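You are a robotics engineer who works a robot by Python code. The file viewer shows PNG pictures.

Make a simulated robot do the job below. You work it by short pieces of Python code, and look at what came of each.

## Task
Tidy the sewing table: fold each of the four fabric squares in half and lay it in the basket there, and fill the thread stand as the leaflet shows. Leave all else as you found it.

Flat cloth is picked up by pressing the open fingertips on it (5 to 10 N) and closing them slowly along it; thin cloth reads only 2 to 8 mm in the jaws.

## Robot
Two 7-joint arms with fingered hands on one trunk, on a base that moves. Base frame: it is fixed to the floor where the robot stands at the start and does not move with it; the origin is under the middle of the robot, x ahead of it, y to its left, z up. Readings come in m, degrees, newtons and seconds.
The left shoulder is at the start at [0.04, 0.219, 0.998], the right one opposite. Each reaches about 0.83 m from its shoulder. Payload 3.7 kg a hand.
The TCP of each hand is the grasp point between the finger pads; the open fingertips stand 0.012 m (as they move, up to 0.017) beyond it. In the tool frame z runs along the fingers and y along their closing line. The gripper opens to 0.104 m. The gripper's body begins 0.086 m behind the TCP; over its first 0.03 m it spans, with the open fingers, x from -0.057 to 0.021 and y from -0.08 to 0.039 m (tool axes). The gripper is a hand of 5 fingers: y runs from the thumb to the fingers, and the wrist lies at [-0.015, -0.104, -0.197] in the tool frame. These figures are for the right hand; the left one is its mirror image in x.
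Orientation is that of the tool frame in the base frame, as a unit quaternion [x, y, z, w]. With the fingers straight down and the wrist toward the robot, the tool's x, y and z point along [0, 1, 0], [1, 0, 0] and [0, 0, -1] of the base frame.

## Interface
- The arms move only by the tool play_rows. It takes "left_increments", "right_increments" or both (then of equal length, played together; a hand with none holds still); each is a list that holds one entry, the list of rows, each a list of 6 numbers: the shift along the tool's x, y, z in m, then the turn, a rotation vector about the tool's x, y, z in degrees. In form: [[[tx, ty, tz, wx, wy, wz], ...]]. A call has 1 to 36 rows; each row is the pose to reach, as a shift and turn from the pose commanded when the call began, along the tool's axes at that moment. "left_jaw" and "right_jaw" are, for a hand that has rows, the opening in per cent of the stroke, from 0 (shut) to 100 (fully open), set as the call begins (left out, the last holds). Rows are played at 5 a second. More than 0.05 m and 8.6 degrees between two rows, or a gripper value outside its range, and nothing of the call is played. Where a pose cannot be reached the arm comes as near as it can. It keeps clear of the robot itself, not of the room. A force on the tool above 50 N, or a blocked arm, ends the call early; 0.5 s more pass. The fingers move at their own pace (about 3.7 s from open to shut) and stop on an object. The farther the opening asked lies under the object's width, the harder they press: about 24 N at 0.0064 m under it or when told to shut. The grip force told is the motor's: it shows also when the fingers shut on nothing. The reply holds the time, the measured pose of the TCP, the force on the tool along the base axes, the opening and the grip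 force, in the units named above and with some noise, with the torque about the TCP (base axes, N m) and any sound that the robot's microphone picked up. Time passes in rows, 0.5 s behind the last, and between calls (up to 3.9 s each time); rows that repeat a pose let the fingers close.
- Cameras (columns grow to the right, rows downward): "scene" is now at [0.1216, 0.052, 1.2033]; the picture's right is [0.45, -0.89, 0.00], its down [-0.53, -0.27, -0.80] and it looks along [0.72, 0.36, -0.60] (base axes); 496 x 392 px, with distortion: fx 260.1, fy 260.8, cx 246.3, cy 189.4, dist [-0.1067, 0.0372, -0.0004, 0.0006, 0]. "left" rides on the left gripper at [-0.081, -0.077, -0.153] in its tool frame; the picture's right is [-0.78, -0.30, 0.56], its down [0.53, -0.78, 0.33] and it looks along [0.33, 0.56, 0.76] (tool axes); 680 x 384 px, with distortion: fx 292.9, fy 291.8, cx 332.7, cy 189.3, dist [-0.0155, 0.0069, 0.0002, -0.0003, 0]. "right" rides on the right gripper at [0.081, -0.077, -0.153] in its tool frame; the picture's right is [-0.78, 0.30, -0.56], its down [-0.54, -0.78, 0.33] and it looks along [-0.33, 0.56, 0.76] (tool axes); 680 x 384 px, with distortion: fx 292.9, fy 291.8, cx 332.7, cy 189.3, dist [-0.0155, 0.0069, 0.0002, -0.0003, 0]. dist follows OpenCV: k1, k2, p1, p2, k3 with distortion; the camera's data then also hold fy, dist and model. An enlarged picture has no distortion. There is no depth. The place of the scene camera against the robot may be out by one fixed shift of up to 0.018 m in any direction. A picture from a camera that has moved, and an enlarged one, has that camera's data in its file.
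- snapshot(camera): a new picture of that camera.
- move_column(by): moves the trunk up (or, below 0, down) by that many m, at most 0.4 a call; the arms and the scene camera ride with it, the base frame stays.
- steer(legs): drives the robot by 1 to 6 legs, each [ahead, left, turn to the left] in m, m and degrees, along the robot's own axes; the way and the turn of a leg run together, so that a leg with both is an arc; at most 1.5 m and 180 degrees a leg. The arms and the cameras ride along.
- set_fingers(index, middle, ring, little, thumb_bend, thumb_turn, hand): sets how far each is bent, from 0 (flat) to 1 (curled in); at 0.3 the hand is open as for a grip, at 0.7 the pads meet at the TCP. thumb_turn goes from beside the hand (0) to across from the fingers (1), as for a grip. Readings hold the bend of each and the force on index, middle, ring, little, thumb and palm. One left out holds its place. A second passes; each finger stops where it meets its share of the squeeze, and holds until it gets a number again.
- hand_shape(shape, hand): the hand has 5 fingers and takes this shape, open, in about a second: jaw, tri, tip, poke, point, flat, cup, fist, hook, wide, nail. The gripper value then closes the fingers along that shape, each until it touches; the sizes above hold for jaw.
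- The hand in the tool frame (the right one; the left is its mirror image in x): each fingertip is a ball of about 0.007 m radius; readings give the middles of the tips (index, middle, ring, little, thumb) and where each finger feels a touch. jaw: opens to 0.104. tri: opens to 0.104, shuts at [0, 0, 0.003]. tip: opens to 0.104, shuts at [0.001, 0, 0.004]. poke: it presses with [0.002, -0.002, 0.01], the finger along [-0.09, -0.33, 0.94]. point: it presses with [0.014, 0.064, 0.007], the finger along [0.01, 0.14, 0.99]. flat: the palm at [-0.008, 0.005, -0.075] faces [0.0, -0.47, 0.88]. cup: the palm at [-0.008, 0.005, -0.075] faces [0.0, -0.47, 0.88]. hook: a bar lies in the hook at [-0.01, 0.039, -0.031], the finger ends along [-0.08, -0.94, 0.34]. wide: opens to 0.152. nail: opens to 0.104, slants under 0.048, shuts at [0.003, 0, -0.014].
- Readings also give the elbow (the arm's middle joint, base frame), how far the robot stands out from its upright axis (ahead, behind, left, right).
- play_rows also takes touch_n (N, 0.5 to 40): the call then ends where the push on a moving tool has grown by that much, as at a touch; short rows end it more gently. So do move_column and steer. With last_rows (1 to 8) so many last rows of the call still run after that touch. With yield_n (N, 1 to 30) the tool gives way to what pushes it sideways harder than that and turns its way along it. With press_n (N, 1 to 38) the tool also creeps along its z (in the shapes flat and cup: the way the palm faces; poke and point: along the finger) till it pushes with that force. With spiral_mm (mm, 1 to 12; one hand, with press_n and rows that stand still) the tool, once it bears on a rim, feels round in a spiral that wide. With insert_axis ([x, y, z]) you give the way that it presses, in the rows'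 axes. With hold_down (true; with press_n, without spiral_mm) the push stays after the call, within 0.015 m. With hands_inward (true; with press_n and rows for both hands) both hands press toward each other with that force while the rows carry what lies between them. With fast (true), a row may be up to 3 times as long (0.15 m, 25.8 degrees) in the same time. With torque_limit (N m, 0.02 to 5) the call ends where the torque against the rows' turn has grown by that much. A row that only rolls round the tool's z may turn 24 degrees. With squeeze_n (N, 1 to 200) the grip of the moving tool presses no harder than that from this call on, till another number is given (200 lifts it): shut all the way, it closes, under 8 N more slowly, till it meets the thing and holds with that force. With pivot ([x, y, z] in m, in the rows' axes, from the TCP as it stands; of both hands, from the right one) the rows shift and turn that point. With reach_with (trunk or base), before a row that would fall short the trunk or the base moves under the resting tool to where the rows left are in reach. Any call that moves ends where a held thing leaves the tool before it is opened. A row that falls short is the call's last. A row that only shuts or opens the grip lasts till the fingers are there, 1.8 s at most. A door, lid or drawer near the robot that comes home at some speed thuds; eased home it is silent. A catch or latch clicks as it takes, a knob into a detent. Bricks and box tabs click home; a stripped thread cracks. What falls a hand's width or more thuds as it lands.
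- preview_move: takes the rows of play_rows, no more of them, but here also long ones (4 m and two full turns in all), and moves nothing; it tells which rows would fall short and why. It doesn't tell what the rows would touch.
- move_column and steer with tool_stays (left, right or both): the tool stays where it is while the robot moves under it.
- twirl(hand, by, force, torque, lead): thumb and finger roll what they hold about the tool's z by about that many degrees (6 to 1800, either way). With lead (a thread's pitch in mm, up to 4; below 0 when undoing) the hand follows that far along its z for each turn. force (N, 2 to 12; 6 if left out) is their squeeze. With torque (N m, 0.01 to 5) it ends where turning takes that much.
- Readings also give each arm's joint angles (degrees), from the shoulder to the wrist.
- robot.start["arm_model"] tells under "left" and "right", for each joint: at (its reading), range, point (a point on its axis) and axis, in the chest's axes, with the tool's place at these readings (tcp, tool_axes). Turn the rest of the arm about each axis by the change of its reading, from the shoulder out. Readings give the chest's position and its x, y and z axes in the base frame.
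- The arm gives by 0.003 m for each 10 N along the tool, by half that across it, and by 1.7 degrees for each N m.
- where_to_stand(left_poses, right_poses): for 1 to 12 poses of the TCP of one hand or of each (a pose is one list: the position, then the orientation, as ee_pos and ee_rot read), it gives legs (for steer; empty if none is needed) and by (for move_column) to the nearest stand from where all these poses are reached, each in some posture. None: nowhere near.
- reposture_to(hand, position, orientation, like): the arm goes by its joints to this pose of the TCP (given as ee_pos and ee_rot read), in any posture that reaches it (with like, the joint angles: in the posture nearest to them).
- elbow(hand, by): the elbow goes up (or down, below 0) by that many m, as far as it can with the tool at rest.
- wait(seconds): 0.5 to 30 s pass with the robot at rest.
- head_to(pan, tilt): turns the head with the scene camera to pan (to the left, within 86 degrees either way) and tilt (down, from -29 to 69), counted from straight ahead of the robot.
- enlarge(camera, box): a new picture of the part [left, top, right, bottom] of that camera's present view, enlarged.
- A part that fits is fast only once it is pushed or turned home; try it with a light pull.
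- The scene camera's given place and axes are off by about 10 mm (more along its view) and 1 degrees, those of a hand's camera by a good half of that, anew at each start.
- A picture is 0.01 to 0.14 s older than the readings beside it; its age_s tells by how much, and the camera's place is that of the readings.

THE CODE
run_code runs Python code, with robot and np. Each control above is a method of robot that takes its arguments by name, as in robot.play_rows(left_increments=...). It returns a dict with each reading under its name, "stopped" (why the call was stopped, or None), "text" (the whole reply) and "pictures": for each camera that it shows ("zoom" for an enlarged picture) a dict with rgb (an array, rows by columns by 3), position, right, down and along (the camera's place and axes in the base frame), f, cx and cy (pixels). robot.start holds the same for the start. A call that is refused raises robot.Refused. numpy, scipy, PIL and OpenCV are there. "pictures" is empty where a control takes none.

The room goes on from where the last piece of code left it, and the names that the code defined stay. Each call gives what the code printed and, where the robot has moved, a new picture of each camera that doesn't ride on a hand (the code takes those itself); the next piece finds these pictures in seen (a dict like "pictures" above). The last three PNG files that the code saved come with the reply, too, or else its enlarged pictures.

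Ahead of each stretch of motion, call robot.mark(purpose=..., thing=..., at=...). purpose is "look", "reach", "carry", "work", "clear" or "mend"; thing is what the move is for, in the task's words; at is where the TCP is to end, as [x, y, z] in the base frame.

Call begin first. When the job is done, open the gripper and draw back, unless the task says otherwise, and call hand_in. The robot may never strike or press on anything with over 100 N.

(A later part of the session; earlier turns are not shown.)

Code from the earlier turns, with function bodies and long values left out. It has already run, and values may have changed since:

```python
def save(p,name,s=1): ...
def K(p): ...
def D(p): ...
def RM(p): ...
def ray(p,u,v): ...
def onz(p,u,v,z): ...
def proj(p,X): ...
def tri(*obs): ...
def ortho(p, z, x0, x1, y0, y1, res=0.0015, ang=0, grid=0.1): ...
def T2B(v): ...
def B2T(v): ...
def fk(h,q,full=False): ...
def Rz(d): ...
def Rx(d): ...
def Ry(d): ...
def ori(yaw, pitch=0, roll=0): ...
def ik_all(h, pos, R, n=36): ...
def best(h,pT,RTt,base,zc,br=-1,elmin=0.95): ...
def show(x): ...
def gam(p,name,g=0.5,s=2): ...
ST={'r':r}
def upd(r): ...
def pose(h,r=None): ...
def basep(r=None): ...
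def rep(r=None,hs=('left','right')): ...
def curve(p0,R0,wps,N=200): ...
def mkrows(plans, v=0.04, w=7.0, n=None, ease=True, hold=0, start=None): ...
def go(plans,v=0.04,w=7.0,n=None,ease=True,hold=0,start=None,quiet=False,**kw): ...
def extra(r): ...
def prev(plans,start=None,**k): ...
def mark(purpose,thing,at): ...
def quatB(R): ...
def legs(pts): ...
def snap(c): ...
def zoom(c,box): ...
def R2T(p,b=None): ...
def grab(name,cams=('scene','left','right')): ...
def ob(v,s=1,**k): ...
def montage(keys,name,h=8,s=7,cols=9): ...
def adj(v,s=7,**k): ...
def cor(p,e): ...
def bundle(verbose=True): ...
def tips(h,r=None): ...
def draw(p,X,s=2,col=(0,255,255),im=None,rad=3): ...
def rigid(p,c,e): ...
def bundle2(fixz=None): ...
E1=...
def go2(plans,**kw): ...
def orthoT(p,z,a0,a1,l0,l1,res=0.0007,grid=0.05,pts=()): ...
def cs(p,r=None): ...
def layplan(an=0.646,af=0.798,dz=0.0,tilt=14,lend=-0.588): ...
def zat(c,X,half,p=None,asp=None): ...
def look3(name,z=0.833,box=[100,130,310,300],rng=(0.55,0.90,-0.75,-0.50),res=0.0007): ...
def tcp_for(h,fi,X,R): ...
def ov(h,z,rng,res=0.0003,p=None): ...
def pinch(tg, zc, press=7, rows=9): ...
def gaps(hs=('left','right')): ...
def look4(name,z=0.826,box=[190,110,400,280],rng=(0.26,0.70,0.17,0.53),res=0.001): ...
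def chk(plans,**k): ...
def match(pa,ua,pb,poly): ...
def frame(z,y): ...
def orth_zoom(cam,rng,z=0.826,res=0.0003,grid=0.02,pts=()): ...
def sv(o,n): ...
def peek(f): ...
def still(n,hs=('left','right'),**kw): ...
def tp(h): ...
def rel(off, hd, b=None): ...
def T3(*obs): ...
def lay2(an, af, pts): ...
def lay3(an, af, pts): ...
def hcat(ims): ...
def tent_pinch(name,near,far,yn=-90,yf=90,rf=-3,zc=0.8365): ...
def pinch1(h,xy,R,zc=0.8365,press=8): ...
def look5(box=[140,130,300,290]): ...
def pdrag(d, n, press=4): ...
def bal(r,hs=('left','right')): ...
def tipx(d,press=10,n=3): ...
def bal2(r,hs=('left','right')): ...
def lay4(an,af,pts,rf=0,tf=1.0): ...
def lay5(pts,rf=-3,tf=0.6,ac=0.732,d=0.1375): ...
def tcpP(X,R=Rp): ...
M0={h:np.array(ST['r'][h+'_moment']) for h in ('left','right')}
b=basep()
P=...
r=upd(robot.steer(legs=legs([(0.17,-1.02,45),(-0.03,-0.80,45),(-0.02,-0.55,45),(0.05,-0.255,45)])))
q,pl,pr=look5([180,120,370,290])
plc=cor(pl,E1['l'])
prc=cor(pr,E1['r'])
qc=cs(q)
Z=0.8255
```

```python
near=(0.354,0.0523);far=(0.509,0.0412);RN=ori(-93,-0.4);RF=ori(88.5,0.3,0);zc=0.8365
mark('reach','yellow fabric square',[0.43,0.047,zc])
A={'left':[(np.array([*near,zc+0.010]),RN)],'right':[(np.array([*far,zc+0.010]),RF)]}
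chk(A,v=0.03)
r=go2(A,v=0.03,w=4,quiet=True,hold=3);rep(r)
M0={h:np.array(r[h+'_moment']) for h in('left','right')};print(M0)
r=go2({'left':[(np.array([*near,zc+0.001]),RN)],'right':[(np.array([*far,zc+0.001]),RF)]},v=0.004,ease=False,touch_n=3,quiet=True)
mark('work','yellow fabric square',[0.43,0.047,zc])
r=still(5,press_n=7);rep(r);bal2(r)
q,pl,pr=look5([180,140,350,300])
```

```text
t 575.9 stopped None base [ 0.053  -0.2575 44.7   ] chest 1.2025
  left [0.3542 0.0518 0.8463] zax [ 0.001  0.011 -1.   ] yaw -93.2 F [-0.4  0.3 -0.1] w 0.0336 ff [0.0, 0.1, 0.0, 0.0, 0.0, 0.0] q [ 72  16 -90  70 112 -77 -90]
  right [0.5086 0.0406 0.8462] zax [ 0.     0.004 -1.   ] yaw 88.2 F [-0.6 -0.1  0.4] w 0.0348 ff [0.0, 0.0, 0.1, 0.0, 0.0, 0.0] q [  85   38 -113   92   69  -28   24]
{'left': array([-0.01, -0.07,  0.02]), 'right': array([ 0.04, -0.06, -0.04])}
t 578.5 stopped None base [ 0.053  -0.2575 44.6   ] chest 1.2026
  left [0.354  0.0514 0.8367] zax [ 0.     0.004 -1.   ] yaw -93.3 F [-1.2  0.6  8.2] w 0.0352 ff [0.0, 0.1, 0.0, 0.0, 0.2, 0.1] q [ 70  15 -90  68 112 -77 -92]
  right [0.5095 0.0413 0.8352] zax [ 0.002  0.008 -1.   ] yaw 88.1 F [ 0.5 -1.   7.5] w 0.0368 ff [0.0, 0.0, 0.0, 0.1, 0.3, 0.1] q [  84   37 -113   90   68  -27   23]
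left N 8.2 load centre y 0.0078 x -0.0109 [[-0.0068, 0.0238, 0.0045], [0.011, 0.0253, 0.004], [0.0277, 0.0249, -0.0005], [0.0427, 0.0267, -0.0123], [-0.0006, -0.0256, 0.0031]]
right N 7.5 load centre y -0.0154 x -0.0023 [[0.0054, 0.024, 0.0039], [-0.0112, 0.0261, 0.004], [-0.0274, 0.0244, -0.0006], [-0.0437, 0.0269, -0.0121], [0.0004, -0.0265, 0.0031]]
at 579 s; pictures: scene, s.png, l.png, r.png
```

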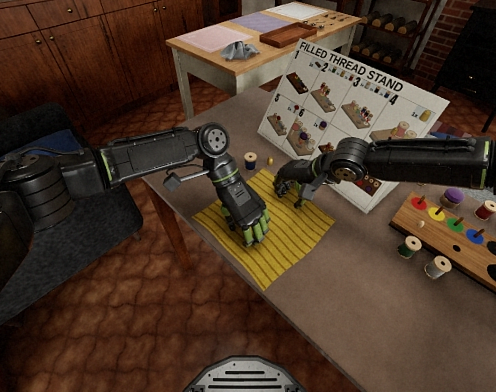

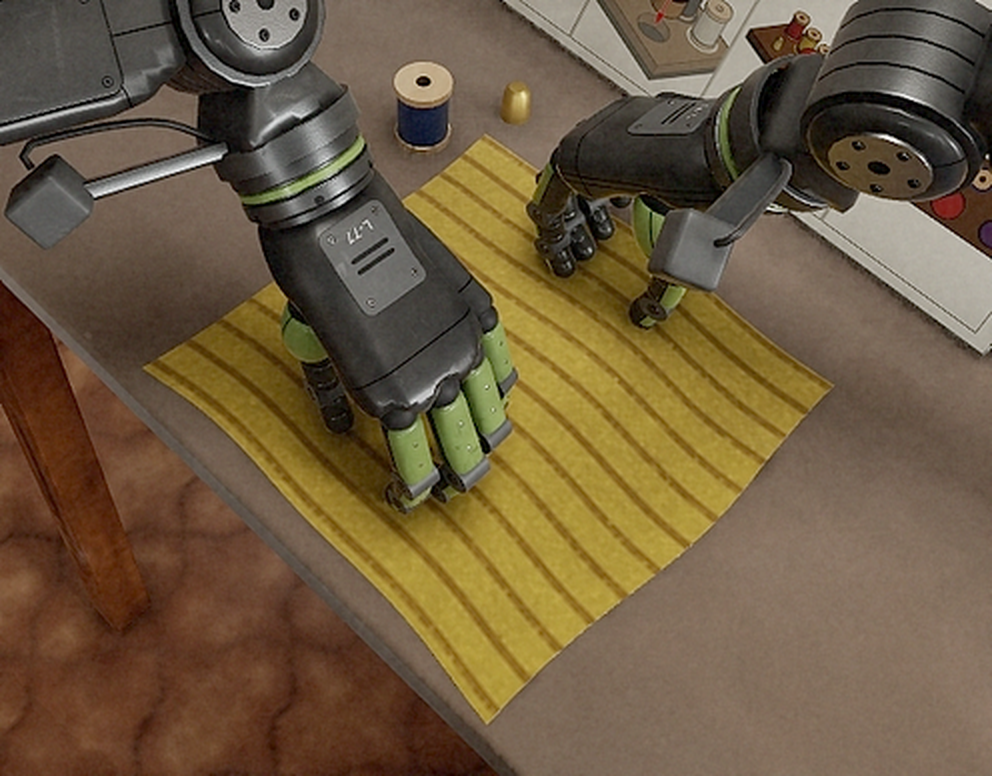

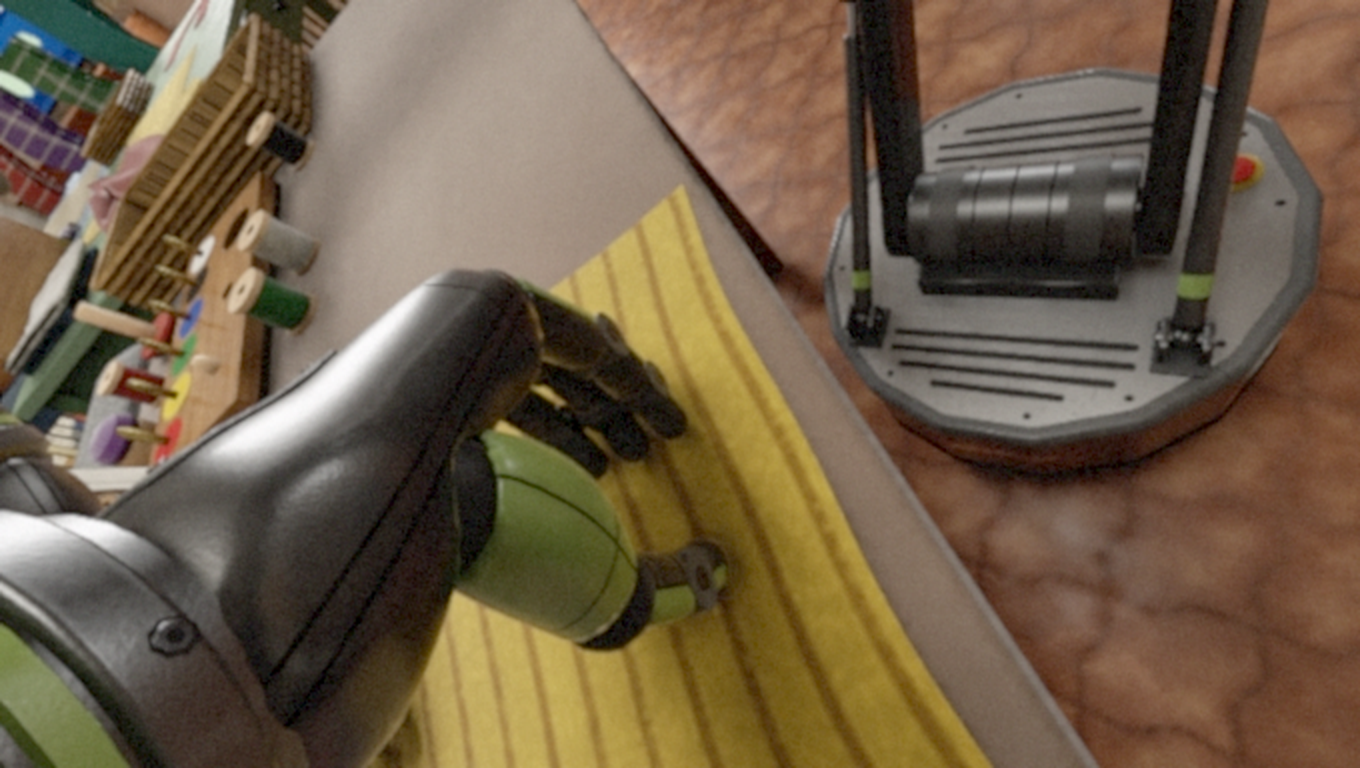

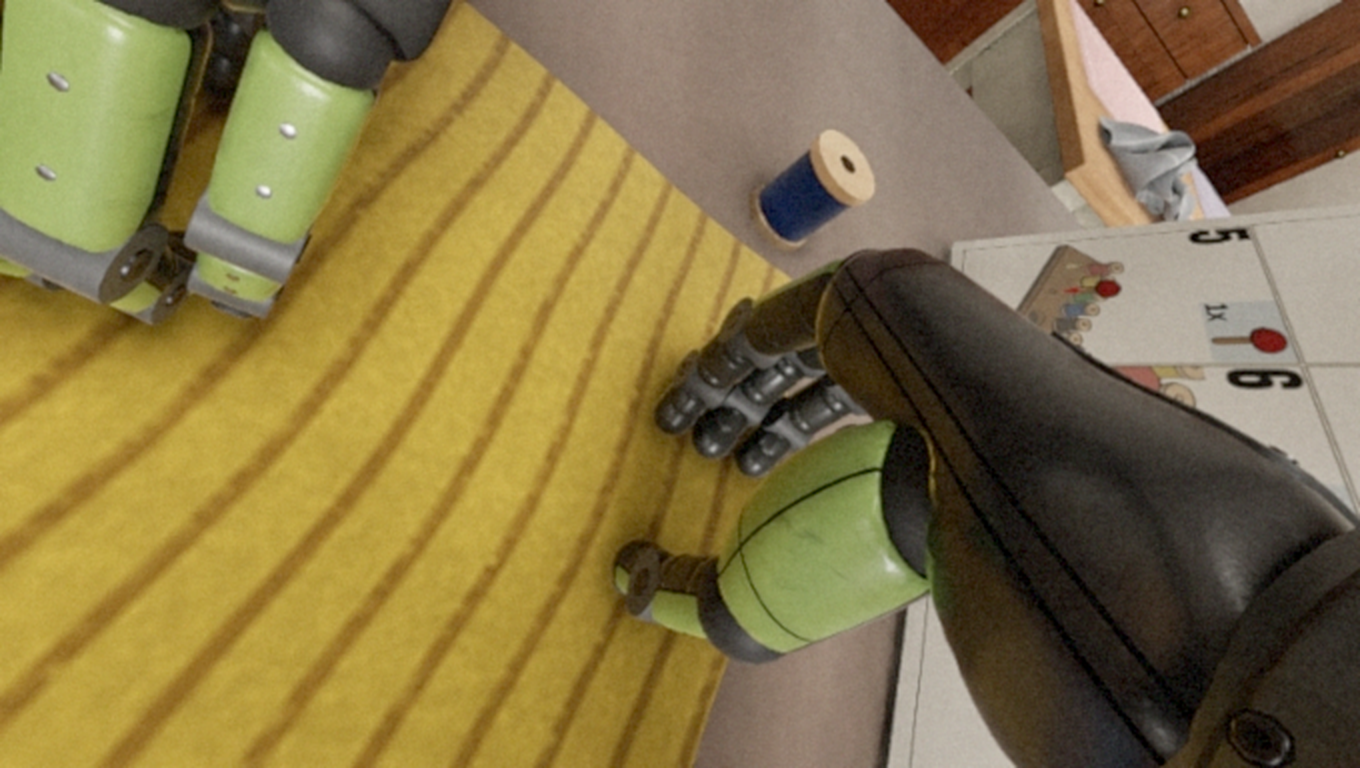

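```python
plc=cor(pl,E1['l']);prc=cor(pr,E1['r']);qc=cs(q)
for n,(u,v) in dict(NL=(143,368),NR=(487,723),FL=(486,134),FR=(834,386),Rs2=(553,647),Rs8=(792,430),Ls2=(222,319),Ls8=(452,164)).items(): print('scene',n,B2T(onz(qc,u/2,v/2,Z)))
for n,(u,v) in dict(Rthumb=(645,316),Rindex=(562,264),Lthumb=(340,418),Lindex=(400,499)).items(): print('scene',n,B2T(onz(qc,u/2,v/2,0.833)))
for h in('left','right'): print(h,[B2T(t).round(4).tolist() for t in np.array(tips(h))[[0,1,4]]])
for n,(u,v) in dict(NR=(683,184),Rs2=(604,251)).items(): print('left',n,B2T(onz(plc,u/2,v/2,Z)))
for n,(u,v) in dict(Ls2=(553,76),Ls7=(742,241),Ls8=(772,267)).items(): print('right',n,B2T(onz(prc,u/2,v/2,Z)))
r=tipx({'left':0.4,'right':-0.3},press=7,n=4);rep(r);bal2(r)
```

```text
scene NL [0.3032 0.1789 0.8255]
scene NR [ 0.2933 -0.0674  0.8255]
scene FL [0.5528 0.1652 0.8255]
scene FR [ 0.5424 -0.0818  0.8255]
scene Rs2 [ 0.3379 -0.0664  0.8255]
scene Rs8 [ 0.5052 -0.0808  0.8255]
scene Ls2 [0.3519 0.1737 0.8255]
scene Ls8 [0.5202 0.163  0.8255]
scene Rthumb [0.5053 0.0114 0.833 ]
scene Rindex [0.5019 0.0649 0.833 ]
scene Lthumb [0.3504 0.0812 0.833 ]
scene Lindex [0.3395 0.0291 0.833 ]
left [[0.3458, 0.028, 0.8321], [0.3635, 0.0255, 0.8326], [0.3548, 0.077, 0.8337]]
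right [[0.505, 0.0655, 0.8315], [0.5216, 0.0671, 0.8314], [0.5082, 0.0149, 0.8319]]
left NR [ 0.2989 -0.066   0.8255]
left Rs2 [ 0.3439 -0.0677  0.8255]
right Ls2 [0.4128 0.1732 0.8255]
right Ls7 [0.5143 0.1661 0.8255]
right Ls8 [0.533  0.165  0.8255]
t 579.8 stopped None base [ 0.053  -0.2575 44.6   ] chest 1.2026
  left [0.3545 0.0518 0.8364] zax [ 0.     0.004 -1.   ] yaw -93.1 F [-0.9  1.   8.4] w 0.0352 ff [0.0, 0.1, 0.0, 0.0, 1.3, 0.0] q [ 70  15 -90  68 112 -77 -92]
  right [0.51   0.0421 0.8356] zax [ 0.002  0.008 -1.   ] yaw 88.6 F [ 1.6 -1.1  7.5] w 0.034 ff [0.0, 0.1, 0.0, 0.1, 0.0, 0.0] q [  84   37 -113   90   70  -27   22]
left N 8.4 load centre y -0.0142 x -0.0090 [[-0.0056, 0.0245, 0.0046], [0.011, 0.0253, 0.004], [0.0277, 0.0249, -0.0005], [0.0427, 0.0267, -0.0123], [-0.0006, -0.0256, 0.0031]]
right N 7.5 load centre y 0.0160 x 0.0078 [[0.0054, 0.024, 0.0039], [-0.0112, 0.0261, 0.004], [-0.0274, 0.0244, -0.0006], [-0.0437, 0.0269, -0.0121], [-0.0002, -0.0252, 0.0024]]
at 580 s; pictures: scene
```

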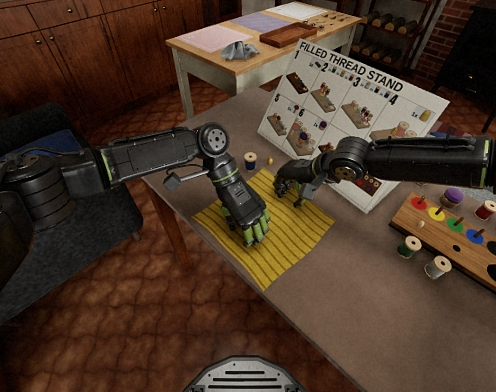

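```python
r=tipx({'left':-0.12,'right':0.22},press=7,n=4);rep(r);bal2(r)
```

```text
t 581.1 stopped None base [ 0.053  -0.2575 44.6   ] chest 1.2026
  left [0.3544 0.0508 0.8365] zax [ 0.001 -0.003 -1.   ] yaw -93.1 F [-0.5  0.6  7. ] w 0.036 ff [0.0, 0.0, 0.1, 0.0, 0.0, 0.0] q [ 70  15 -90  68 112 -77 -92]
  right [0.5098 0.0419 0.8352] zax [ 0.002  0.013 -1.   ] yaw 88.4 F [ 1.  -0.9  7.6] w 0.0356 ff [0.4, 0.0, 0.0, 0.0, 0.0, 0.0] q [  84   37 -113   90   69  -27   22]
left N 7.0 load centre y 0.0198 x -0.0056 [[-0.0058, 0.0237, 0.0041], [0.0112, 0.0239, 0.0047], [0.0277, 0.0249, -0.0005], [0.0427, 0.0267, -0.0123], [-0.0001, -0.0249, 0.0019]]
right N 7.6 load centre y -0.0062 x 0.0035 [[0.006, 0.025, 0.0034], [-0.0112, 0.0261, 0.004], [-0.0274, 0.0244, -0.0006], [-0.0437, 0.0269, -0.0121], [0.0003, -0.0265, 0.0032]]
at 581 s; pictures: scene
```

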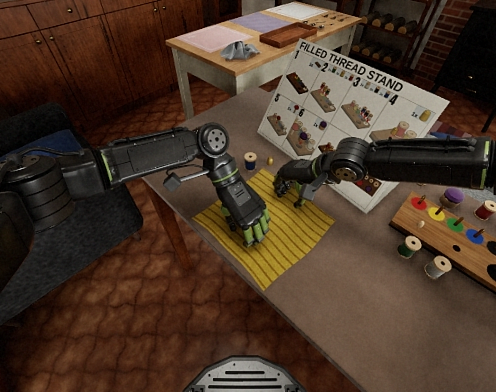

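```python
r=tipx({'left':0.28,'right':0.0},press=7,n=4);rep(r);bal2(r)
def lc(r,h):
    p,R=pose(h,r);M=R.T@(B2T(np.array(r[h+'_moment'])-M0[h])-B2T(np.zeros(3)));return -M[0]/r[h+'_wrist_force'][2]
if all(-0.018<lc(r,h)<0.010 for h in('left','right')):
    r=still(10,press_n=7,left_jaw=0,right_jaw=0);rep(r);gaps()
    q,pl,pr=look5([180,140,350,300])
```

```text
t 582.4 stopped None base [ 0.053  -0.2575 44.6   ] chest 1.2025
  left [0.354  0.0507 0.8368] zax [-0.    -0.004 -1.   ] yaw -93.1 F [-0.  -0.9  6.8] w 0.0356 ff [0.0, 0.0, 0.0, 0.1, 3.1, 0.0] q [ 70  16 -90  68 112 -77 -92]
  right [0.5096 0.0421 0.8355] zax [ 0.005  0.009 -1.   ] yaw 88.6 F [1.  0.5 6.9] w 0.0344 ff [0.0, 0.0, 0.0, 0.0, 0.5, 0.0] q [  84   37 -113   90   69  -27   22]
left N 6.8 load centre y -0.0112 x -0.0096 [[-0.0058, 0.0253, 0.0038], [0.0111, 0.0254, 0.0047], [0.0277, 0.0249, -0.0005], [0.0427, 0.0267, -0.0123], [0.0007, -0.0253, 0.0027]]
right N 6.9 load centre y -0.0179 x -0.0032 [[0.006, 0.025, 0.0034], [-0.0112, 0.0261, 0.004], [-0.0274, 0.0244, -0.0006], [-0.0437, 0.0269, -0.0121], [0.0003, -0.0265, 0.0032]]
t 586.8 stopped None base [ 0.053  -0.2575 44.7   ] chest 1.2026
  left [0.3559 0.0508 0.8357] zax [ 0.005 -0.007 -1.   ] yaw -93.0 F [ 4.5 -0.1  6.9] w 0.0008 ff [0.1, 0.0, 0.0, 0.0, 0.0, 0.1] q [ 70  15 -89  67 112 -77 -93]
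  right [0.5083 0.0419 0.8352] zax [-0.002  0.01  -1.   ] yaw 88.5 F [-2.4 -0.3  7.4] w 0.0 ff [0.0, 0.0, 0.0, 0.1, 0.0, 0.0] q [  84   37 -113   90   69  -27   22]
left gaps [0.0147 0.0123] [[-0.008, 0.0068, 0.0029], [0.0091, -0.0008, 0.003], [-0.0017, -0.0064, 0.0015]] [0.1, 0.0, 0.0, 0.0, 0.0, 0.1]
right gaps [0.0119 0.0134] [[0.0076, 0.0033, 0.0041], [-0.0123, -0.003, 0.0031], [0.0007, -0.006, 0.0015]] [0.0, 0.0, 0.0, 0.1, 0.0, 0.0]
at 587 s; pictures: scene, s.png, l.png, r.png
```

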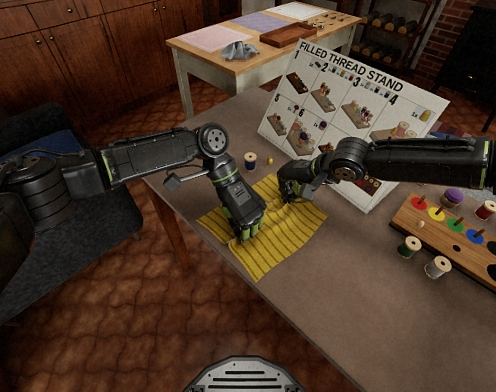

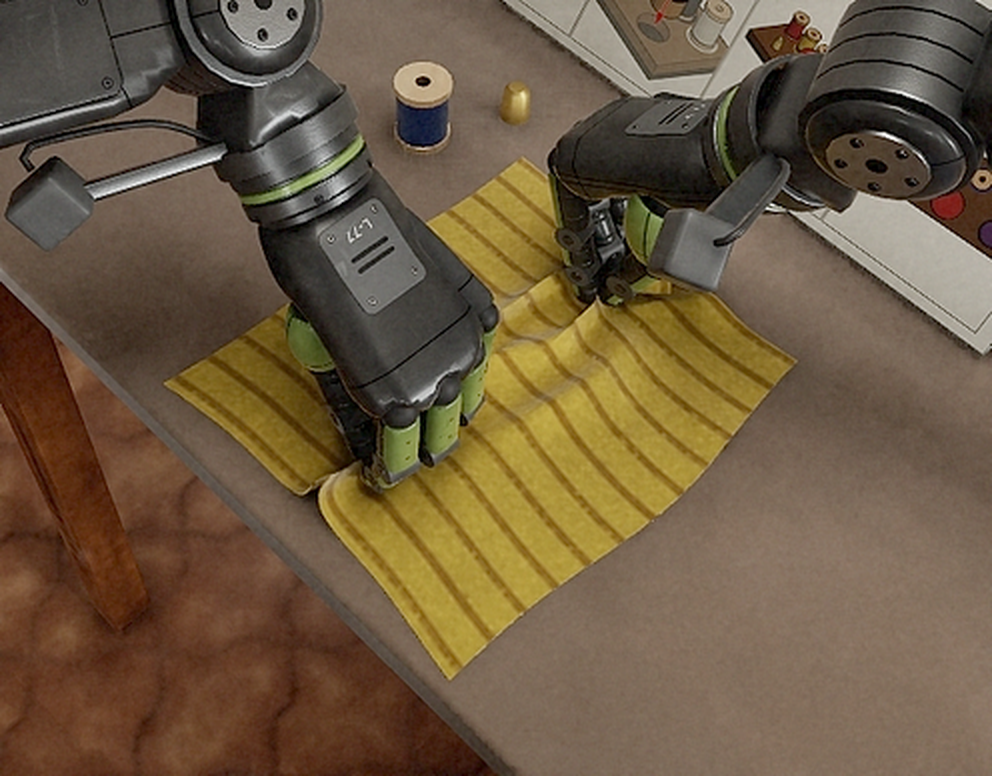

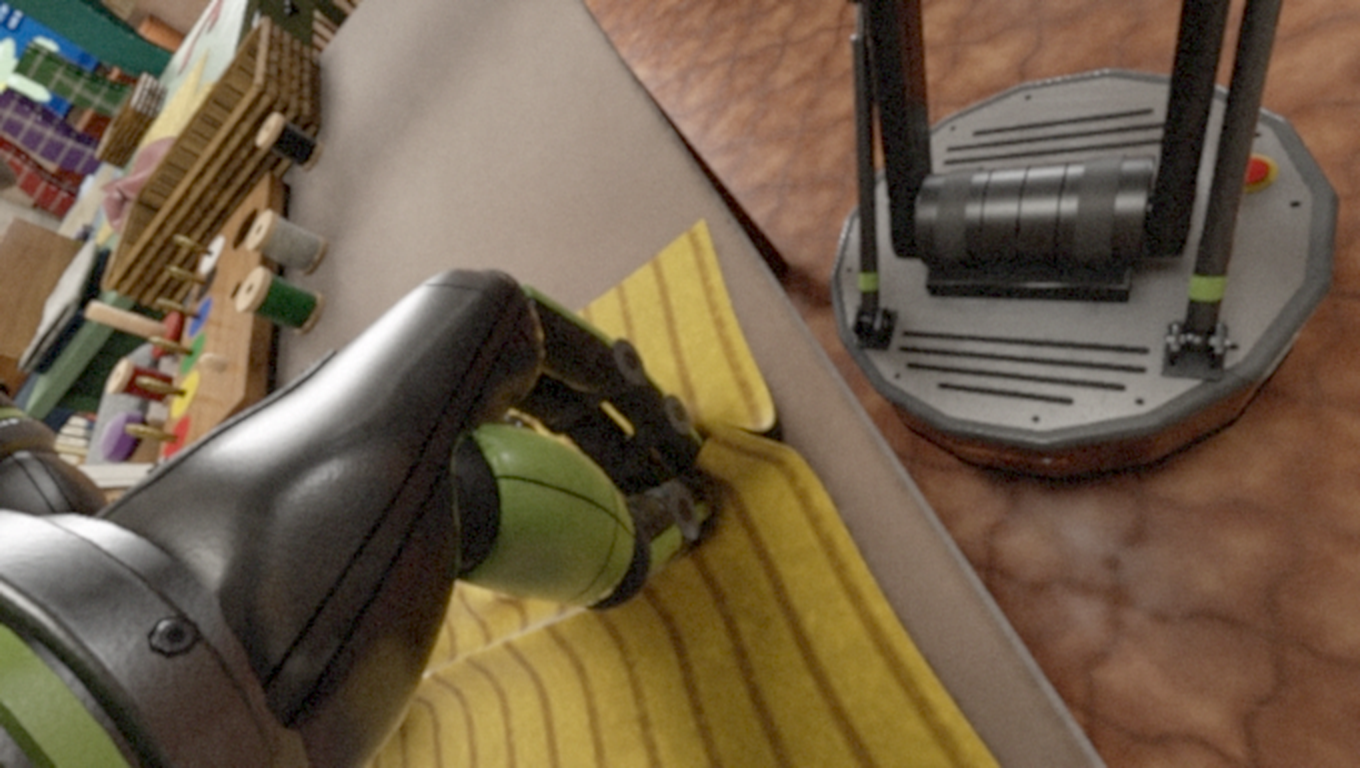

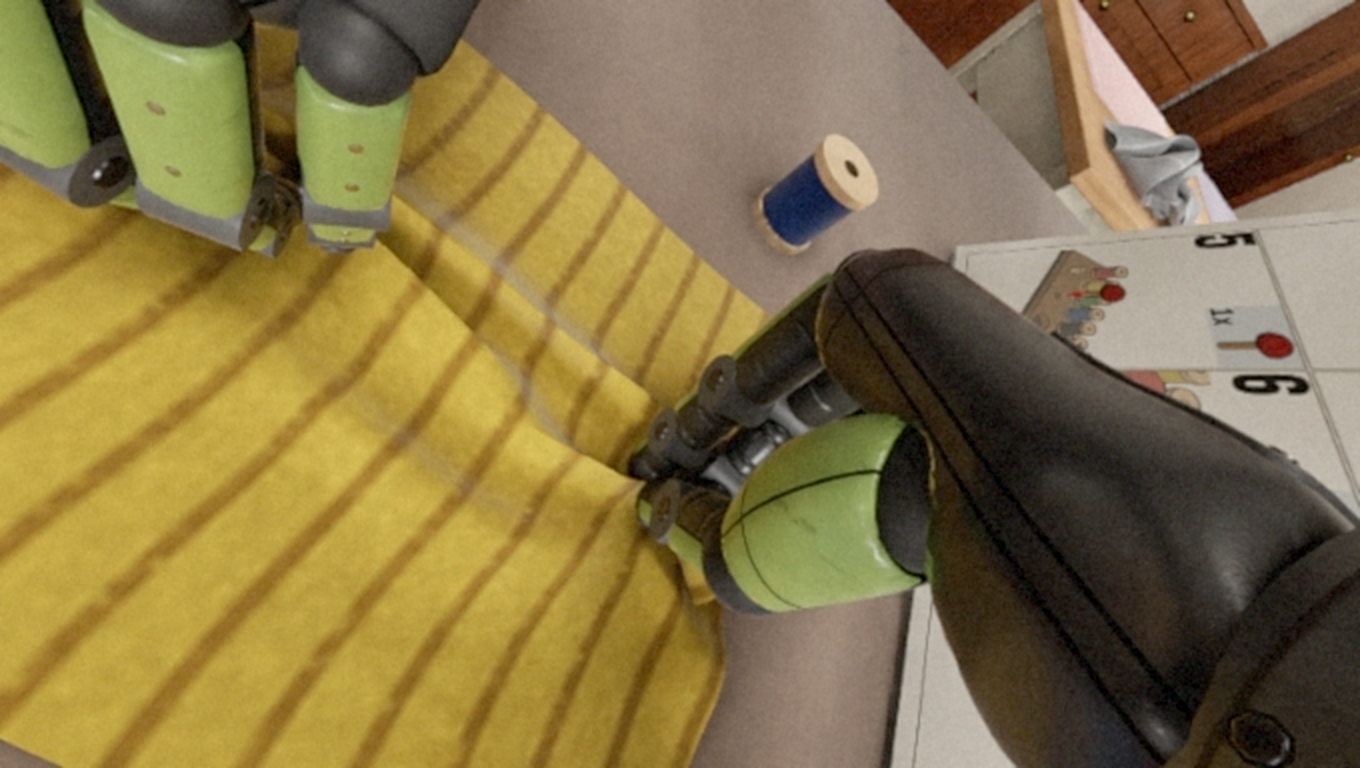

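```python
qc=cs(q)
for n,(u,v) in dict(NL=(163,383),NR=(451,679),FL=(524,158),FR=(798,362)).items(): print('scene',n,B2T(onz(qc,u/2,v/2,Z)))
CMD={}
mark('work','yellow fabric square',[0.43,0.047,0.89])
r=go2({'left':[(np.array([0.3575,0.0508,0.849]),ori(-93,0)),(np.array([0.3585,0.0508,0.89]),ori(-93,0))],
       'right':[(np.array([0.5065,0.0419,0.849]),ori(88,0)),(np.array([0.505,0.0419,0.89]),ori(87,0))]},v=0.02,hold=2)
gaps()
q,pl,pr=look5([180,140,350,300])
```

```text
scene NL [0.3051 0.1643 0.8255]
scene NR [ 0.2967 -0.0439  0.8255]
scene FL [0.5539 0.1357 0.8255]
scene FR [ 0.5425 -0.0606  0.8255]
t 588.3 stopped None base [ 0.053  -0.2575 44.7   ] chest 1.2025
  left [0.3573 0.0525 0.886 ] zax [-0.004  0.002 -1.   ] yaw -93.0 F [ 0.7 -0.2  0. ] w 0.0004 ff [0.0, 0.0, 0.1, 0.1, 0.0, 0.0] q [ 74  17 -87  72 113 -81 -87]
  right [0.506  0.0409 0.8866] zax [ 0.004 -0.005 -1.   ] yaw 87.0 F [-1.  -0.3 -0.2] w 0.0 ff [0.0, 0.1, 0.0, 0.1, 0.0, 0.0] q [  89   40 -110   96   71  -34   25]
   > left joints allow a turn about the tool's z of: [100.0, -230.0]
   > right joints allow a turn about the tool's z of: [110.0, 0.0]
left gaps [0.0142 0.0133] [[-0.008, 0.0068, 0.0029], [0.0091, -0.0008, 0.003], [-0.0028, -0.0062, 0.0008]] [0.0, 0.0, 0.1, 0.1, 0.0, 0.0]
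right gaps [0.011  0.0121] [[0.0072, 0.0038, 0.0044], [-0.0122, -0.0034, 0.0024], [-0.0002, -0.0036, 0.0009]] [0.0, 0.1, 0.0, 0.1, 0.0, 0.0]
at 588 s; pictures: scene, s.png, l.png, r.png
```

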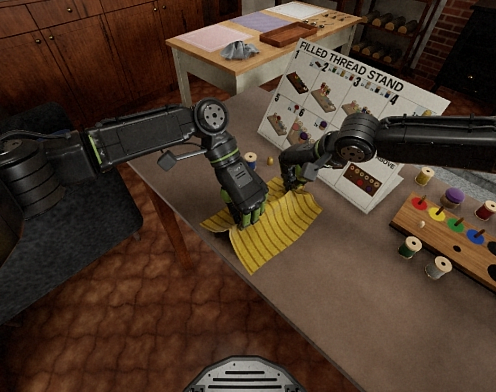

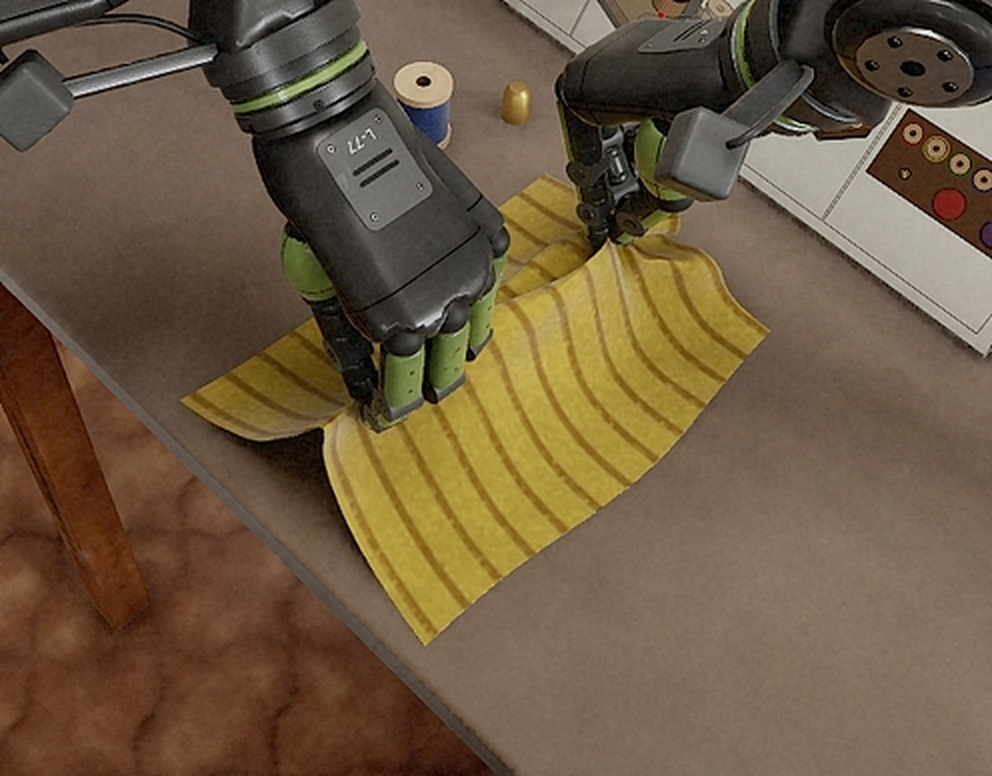

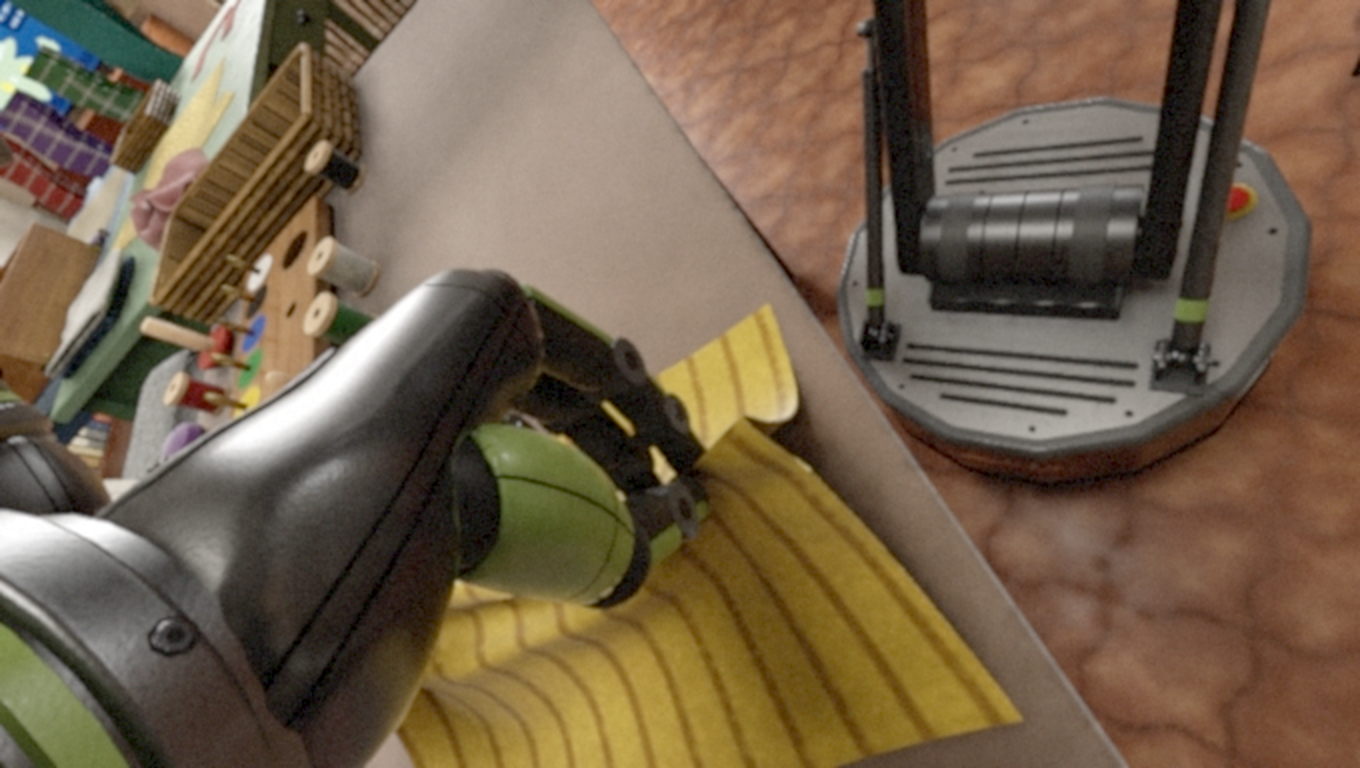

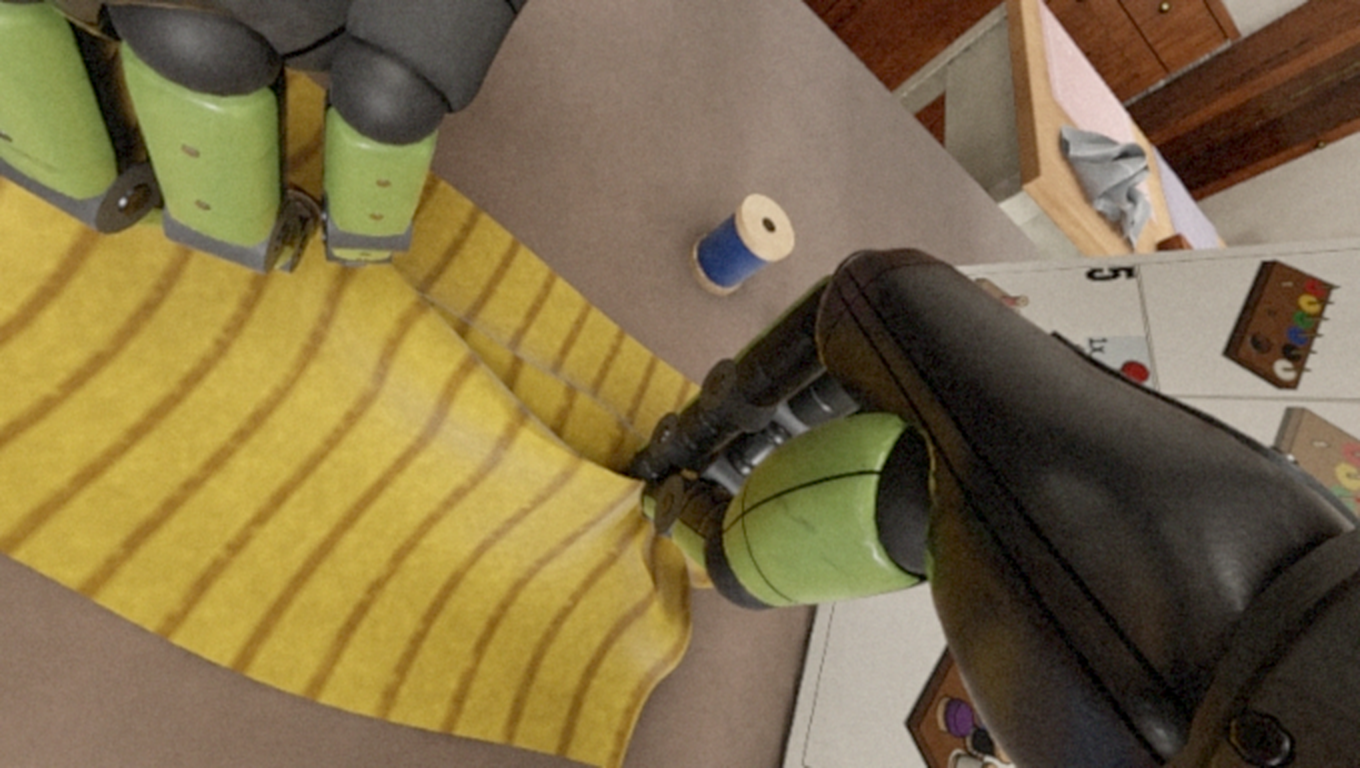

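```python
plc=cor(pl,E1['l']);prc=cor(pr,E1['r']);qc=cs(q)
for n,(u,v) in dict(NL=(180,400),NR=(426,645),FL=(545,175),FR=(770,331),Rs2=(499,579),Rs8=(726,378)).items(): print('scene',n,B2T(onz(qc,u/2,v/2,Z)))
for n,(u,v) in dict(NR=(768,304),NL=(1024,720),Ls2=(870,755),Rs2=(690,356)).items(): print('left',n,B2T(onz(plc,u/2,v/2,Z)))
for n,(u,v) in dict(Ls=(657,360),Ls2=(690,380),Rs8=(510,746),Rs7=(450,731),FR=(622,768)).items(): print('right',n,B2T(onz(prc,u/2,v/2,Z)))
print(pose('left')[0],pose('right')[0])
```

```text
scene NL [0.3049 0.1506 0.8255]
scene NR [ 0.3004 -0.0252  0.8255]
scene FL [0.5519 0.1183 0.8255]
scene FR [ 0.549  -0.0386  0.8255]
scene Rs2 [ 0.3457 -0.0278  0.8255]
scene Rs8 [ 0.5083 -0.039   0.8255]
left NR [ 0.3067 -0.0258  0.8255]
left NL [0.3115 0.1461 0.8255]
left Ls2 [0.3576 0.1388 0.8255]
left Rs2 [ 0.3502 -0.0291  0.8255]
right Ls [0.515  0.1213 0.8255]
right Ls2 [0.5349 0.1217 0.8255]
right Rs8 [ 0.5094 -0.04    0.8255]
right Rs7 [ 0.4888 -0.0406  0.8255]
right FR [ 0.5526 -0.037   0.8255]
[0.3573 0.0525 0.886 ] [0.506  0.0409 0.8866]
at 588 s; pictures: none, as the robot has not moved
```

```python
b=basep()
P={'left':[(np.array([0.3575,0.051,0.96]),ori(-93,0)),(np.array([b[0]+0.230,b[1]+0.318,1.04]),ori(-90,0))],
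   'right':[(np.array([0.5045,0.042,0.96]),ori(87,0)),(np.array([b[0]+0.377,b[1]+0.318,1.04]),ori(90,0))]}
chk(P,v=0.03)
mark('carry','yellow fabric square',[b[0]+0.30,b[1]+0.318,1.04])
r=go2(P,v=0.03,hold=1)
gaps()
q,pl,pr=look5([150,110,330,290])
```

```text
t 590.8 stopped None base [ 0.053  -0.2575 44.7   ] chest 1.2038
  left [0.2825 0.0602 1.0397] zax [-0.005  0.003 -1.   ] yaw -89.9 F [ 0.5  0.3 -0.5] w 0.0004 ff [0.0, 0.0, 0.0, 0.0, 0.2, 0.0] q [ 87  32 -80  96 123 -87 -70]
  right [0.4296 0.0607 1.0364] zax [ 0.001 -0.007 -1.   ] yaw 89.7 F [-0.4 -0.2 -0.2] w 0.0 ff [0.0, 0.1, 0.1, 0.1, 0.1, 0.0] q [ 106   36 -104  106   83  -49   31]
   > left joints allow a turn about the tool's z of: [120.0, -260.0]
   > right joints allow a turn about the tool's z of: [100.0, -160.0]
left gaps [0.0142 0.0133] [[-0.008, 0.0068, 0.0029], [0.0091, -0.0008, 0.003], [-0.0028, -0.0062, 0.0008]] [0.0, 0.0, 0.0, 0.0, 0.2, 0.0]
right gaps [0.011  0.0121] [[0.0072, 0.0038, 0.0044], [-0.0122, -0.0034, 0.0024], [-0.0002, -0.0036, 0.0009]] [0.0, 0.1, 0.1, 0.1, 0.1, 0.0]
at 591 s; pictures: scene, s.png, l.png, r.png
```

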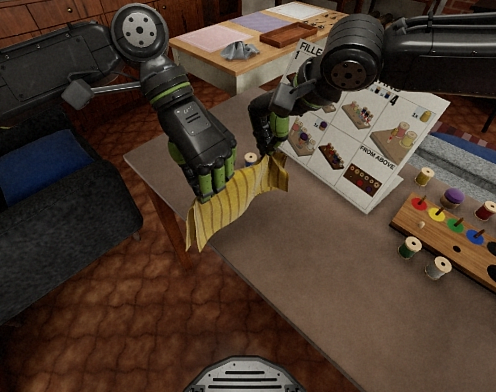

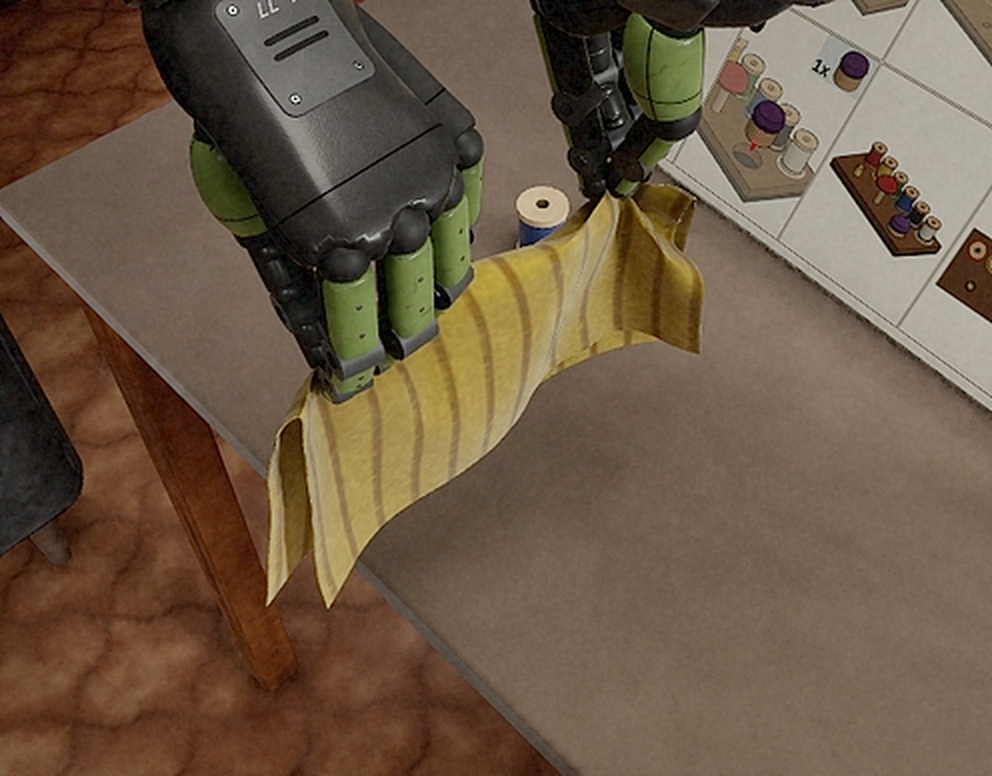

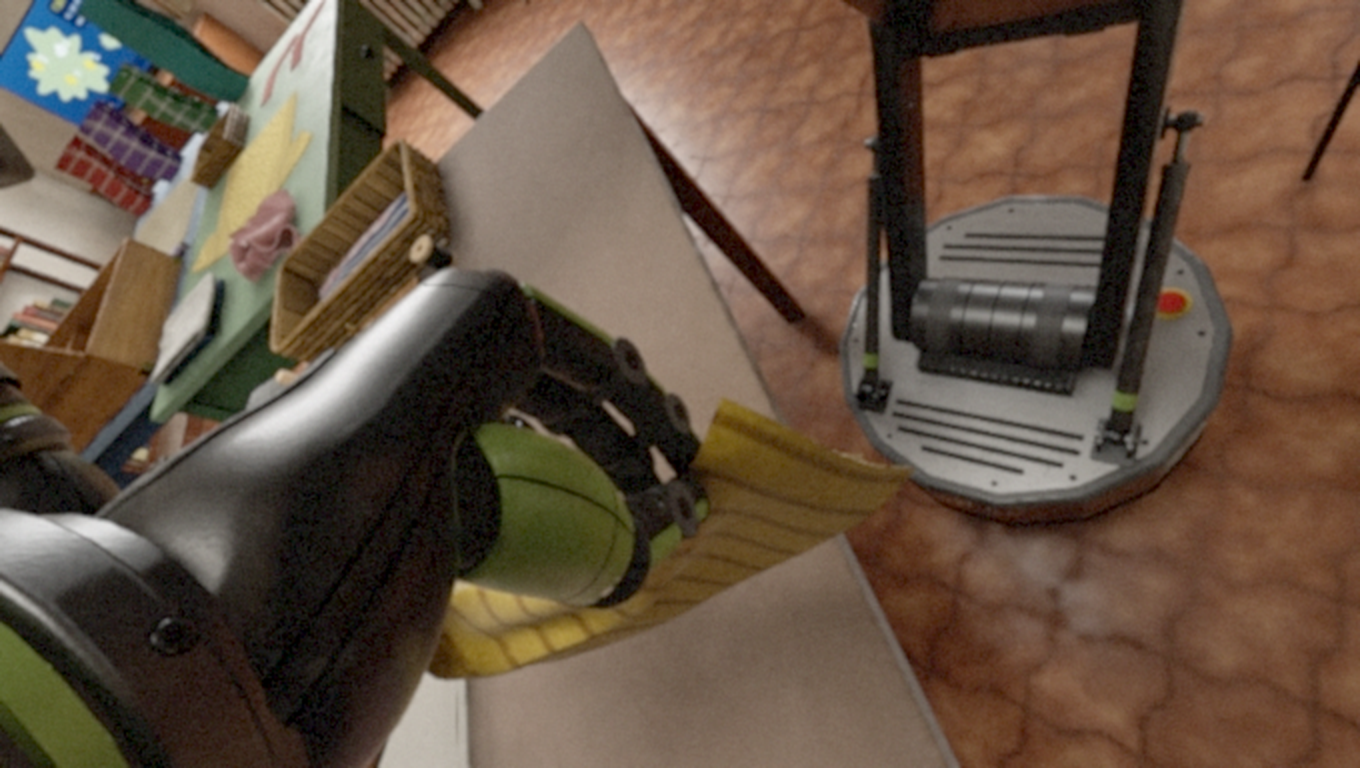

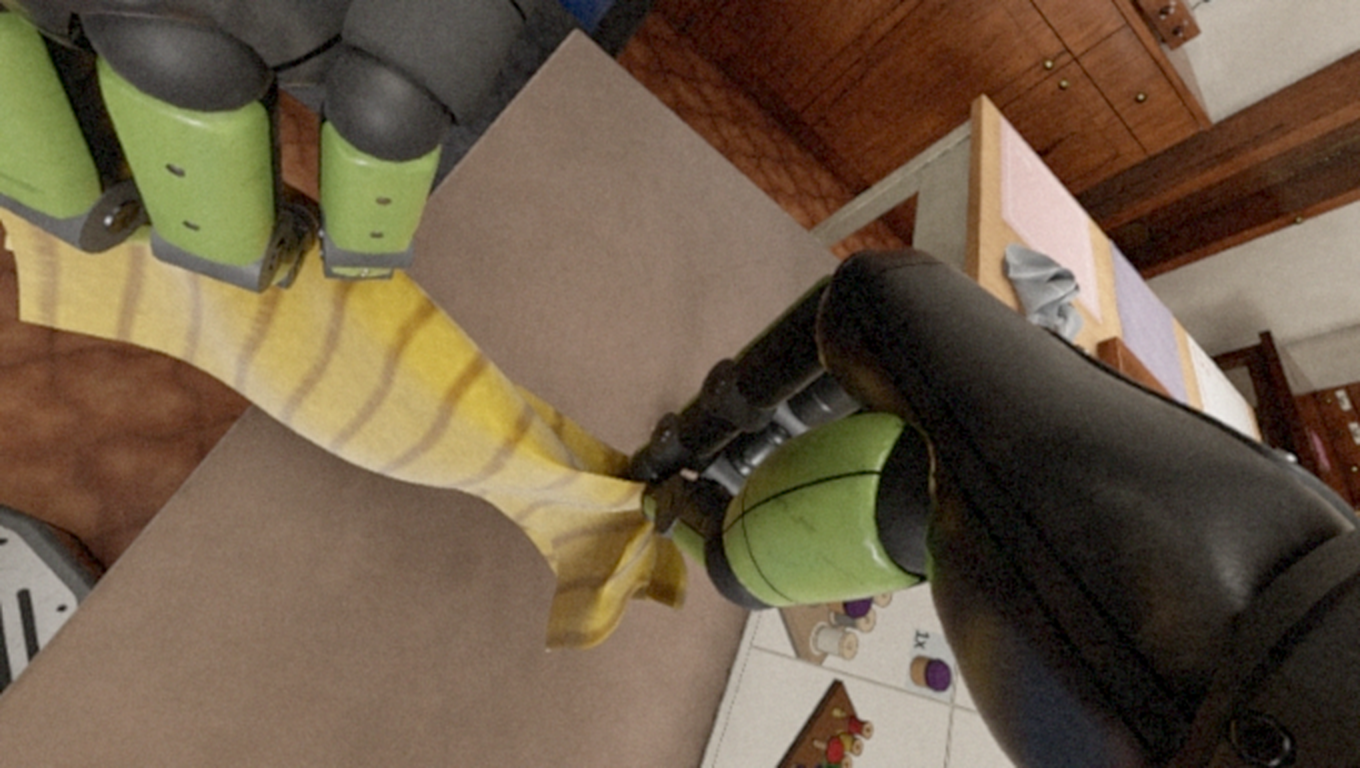

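```python
SE={'scene':zoom('scene',[376,150,496,290]),'base':basep(),'leaf':zoom('scene',[300,90,450,220])}
mark('carry','yellow fabric square',[0.73,-0.675,1.04])
r=upd(robot.steer(legs=legs([(-0.02,-0.55,45),(-0.03,-0.80,45),(0.17,-1.015,45),(0.425,-0.993,45)])));CMD={}
rep(r);gaps()
q,pl,pr=look5([130,110,330,300])
```

```text
t 598.5 stopped None base [ 0.4218 -0.9922 44.6   ] chest 1.2037
  left [ 0.6564 -0.682   1.0399] zax [-0.007  0.004 -1.   ] yaw -89.9 F [ 0.6 -0.1 -0.5] w 0.0004 ff [0.0, 0.1, 0.0, 0.0, 0.1, 0.0] q [ 87  32 -80  96 123 -87 -70]
  right [ 0.8042 -0.6804  1.0354] zax [ 0.    -0.004 -1.   ] yaw 90.0 F [-0.5  0.3  0.1] w 0.0 ff [0.1, 0.1, 0.0, 0.0, 0.0, 0.0] q [ 106   36 -104  106   83  -49   31]
left gaps [0.0142 0.0133] [[-0.008, 0.0068, 0.0029], [0.0091, -0.0008, 0.003], [-0.0028, -0.0062, 0.0008]] [0.0, 0.1, 0.0, 0.0, 0.1, 0.0]
right gaps [0.011  0.0121] [[0.0072, 0.0038, 0.0044], [-0.0122, -0.0034, 0.0024], [-0.0002, -0.0036, 0.0009]] [0.1, 0.1, 0.0, 0.0, 0.0, 0.0]
at 599 s; pictures: scene, s.png, l.png, r.png
```

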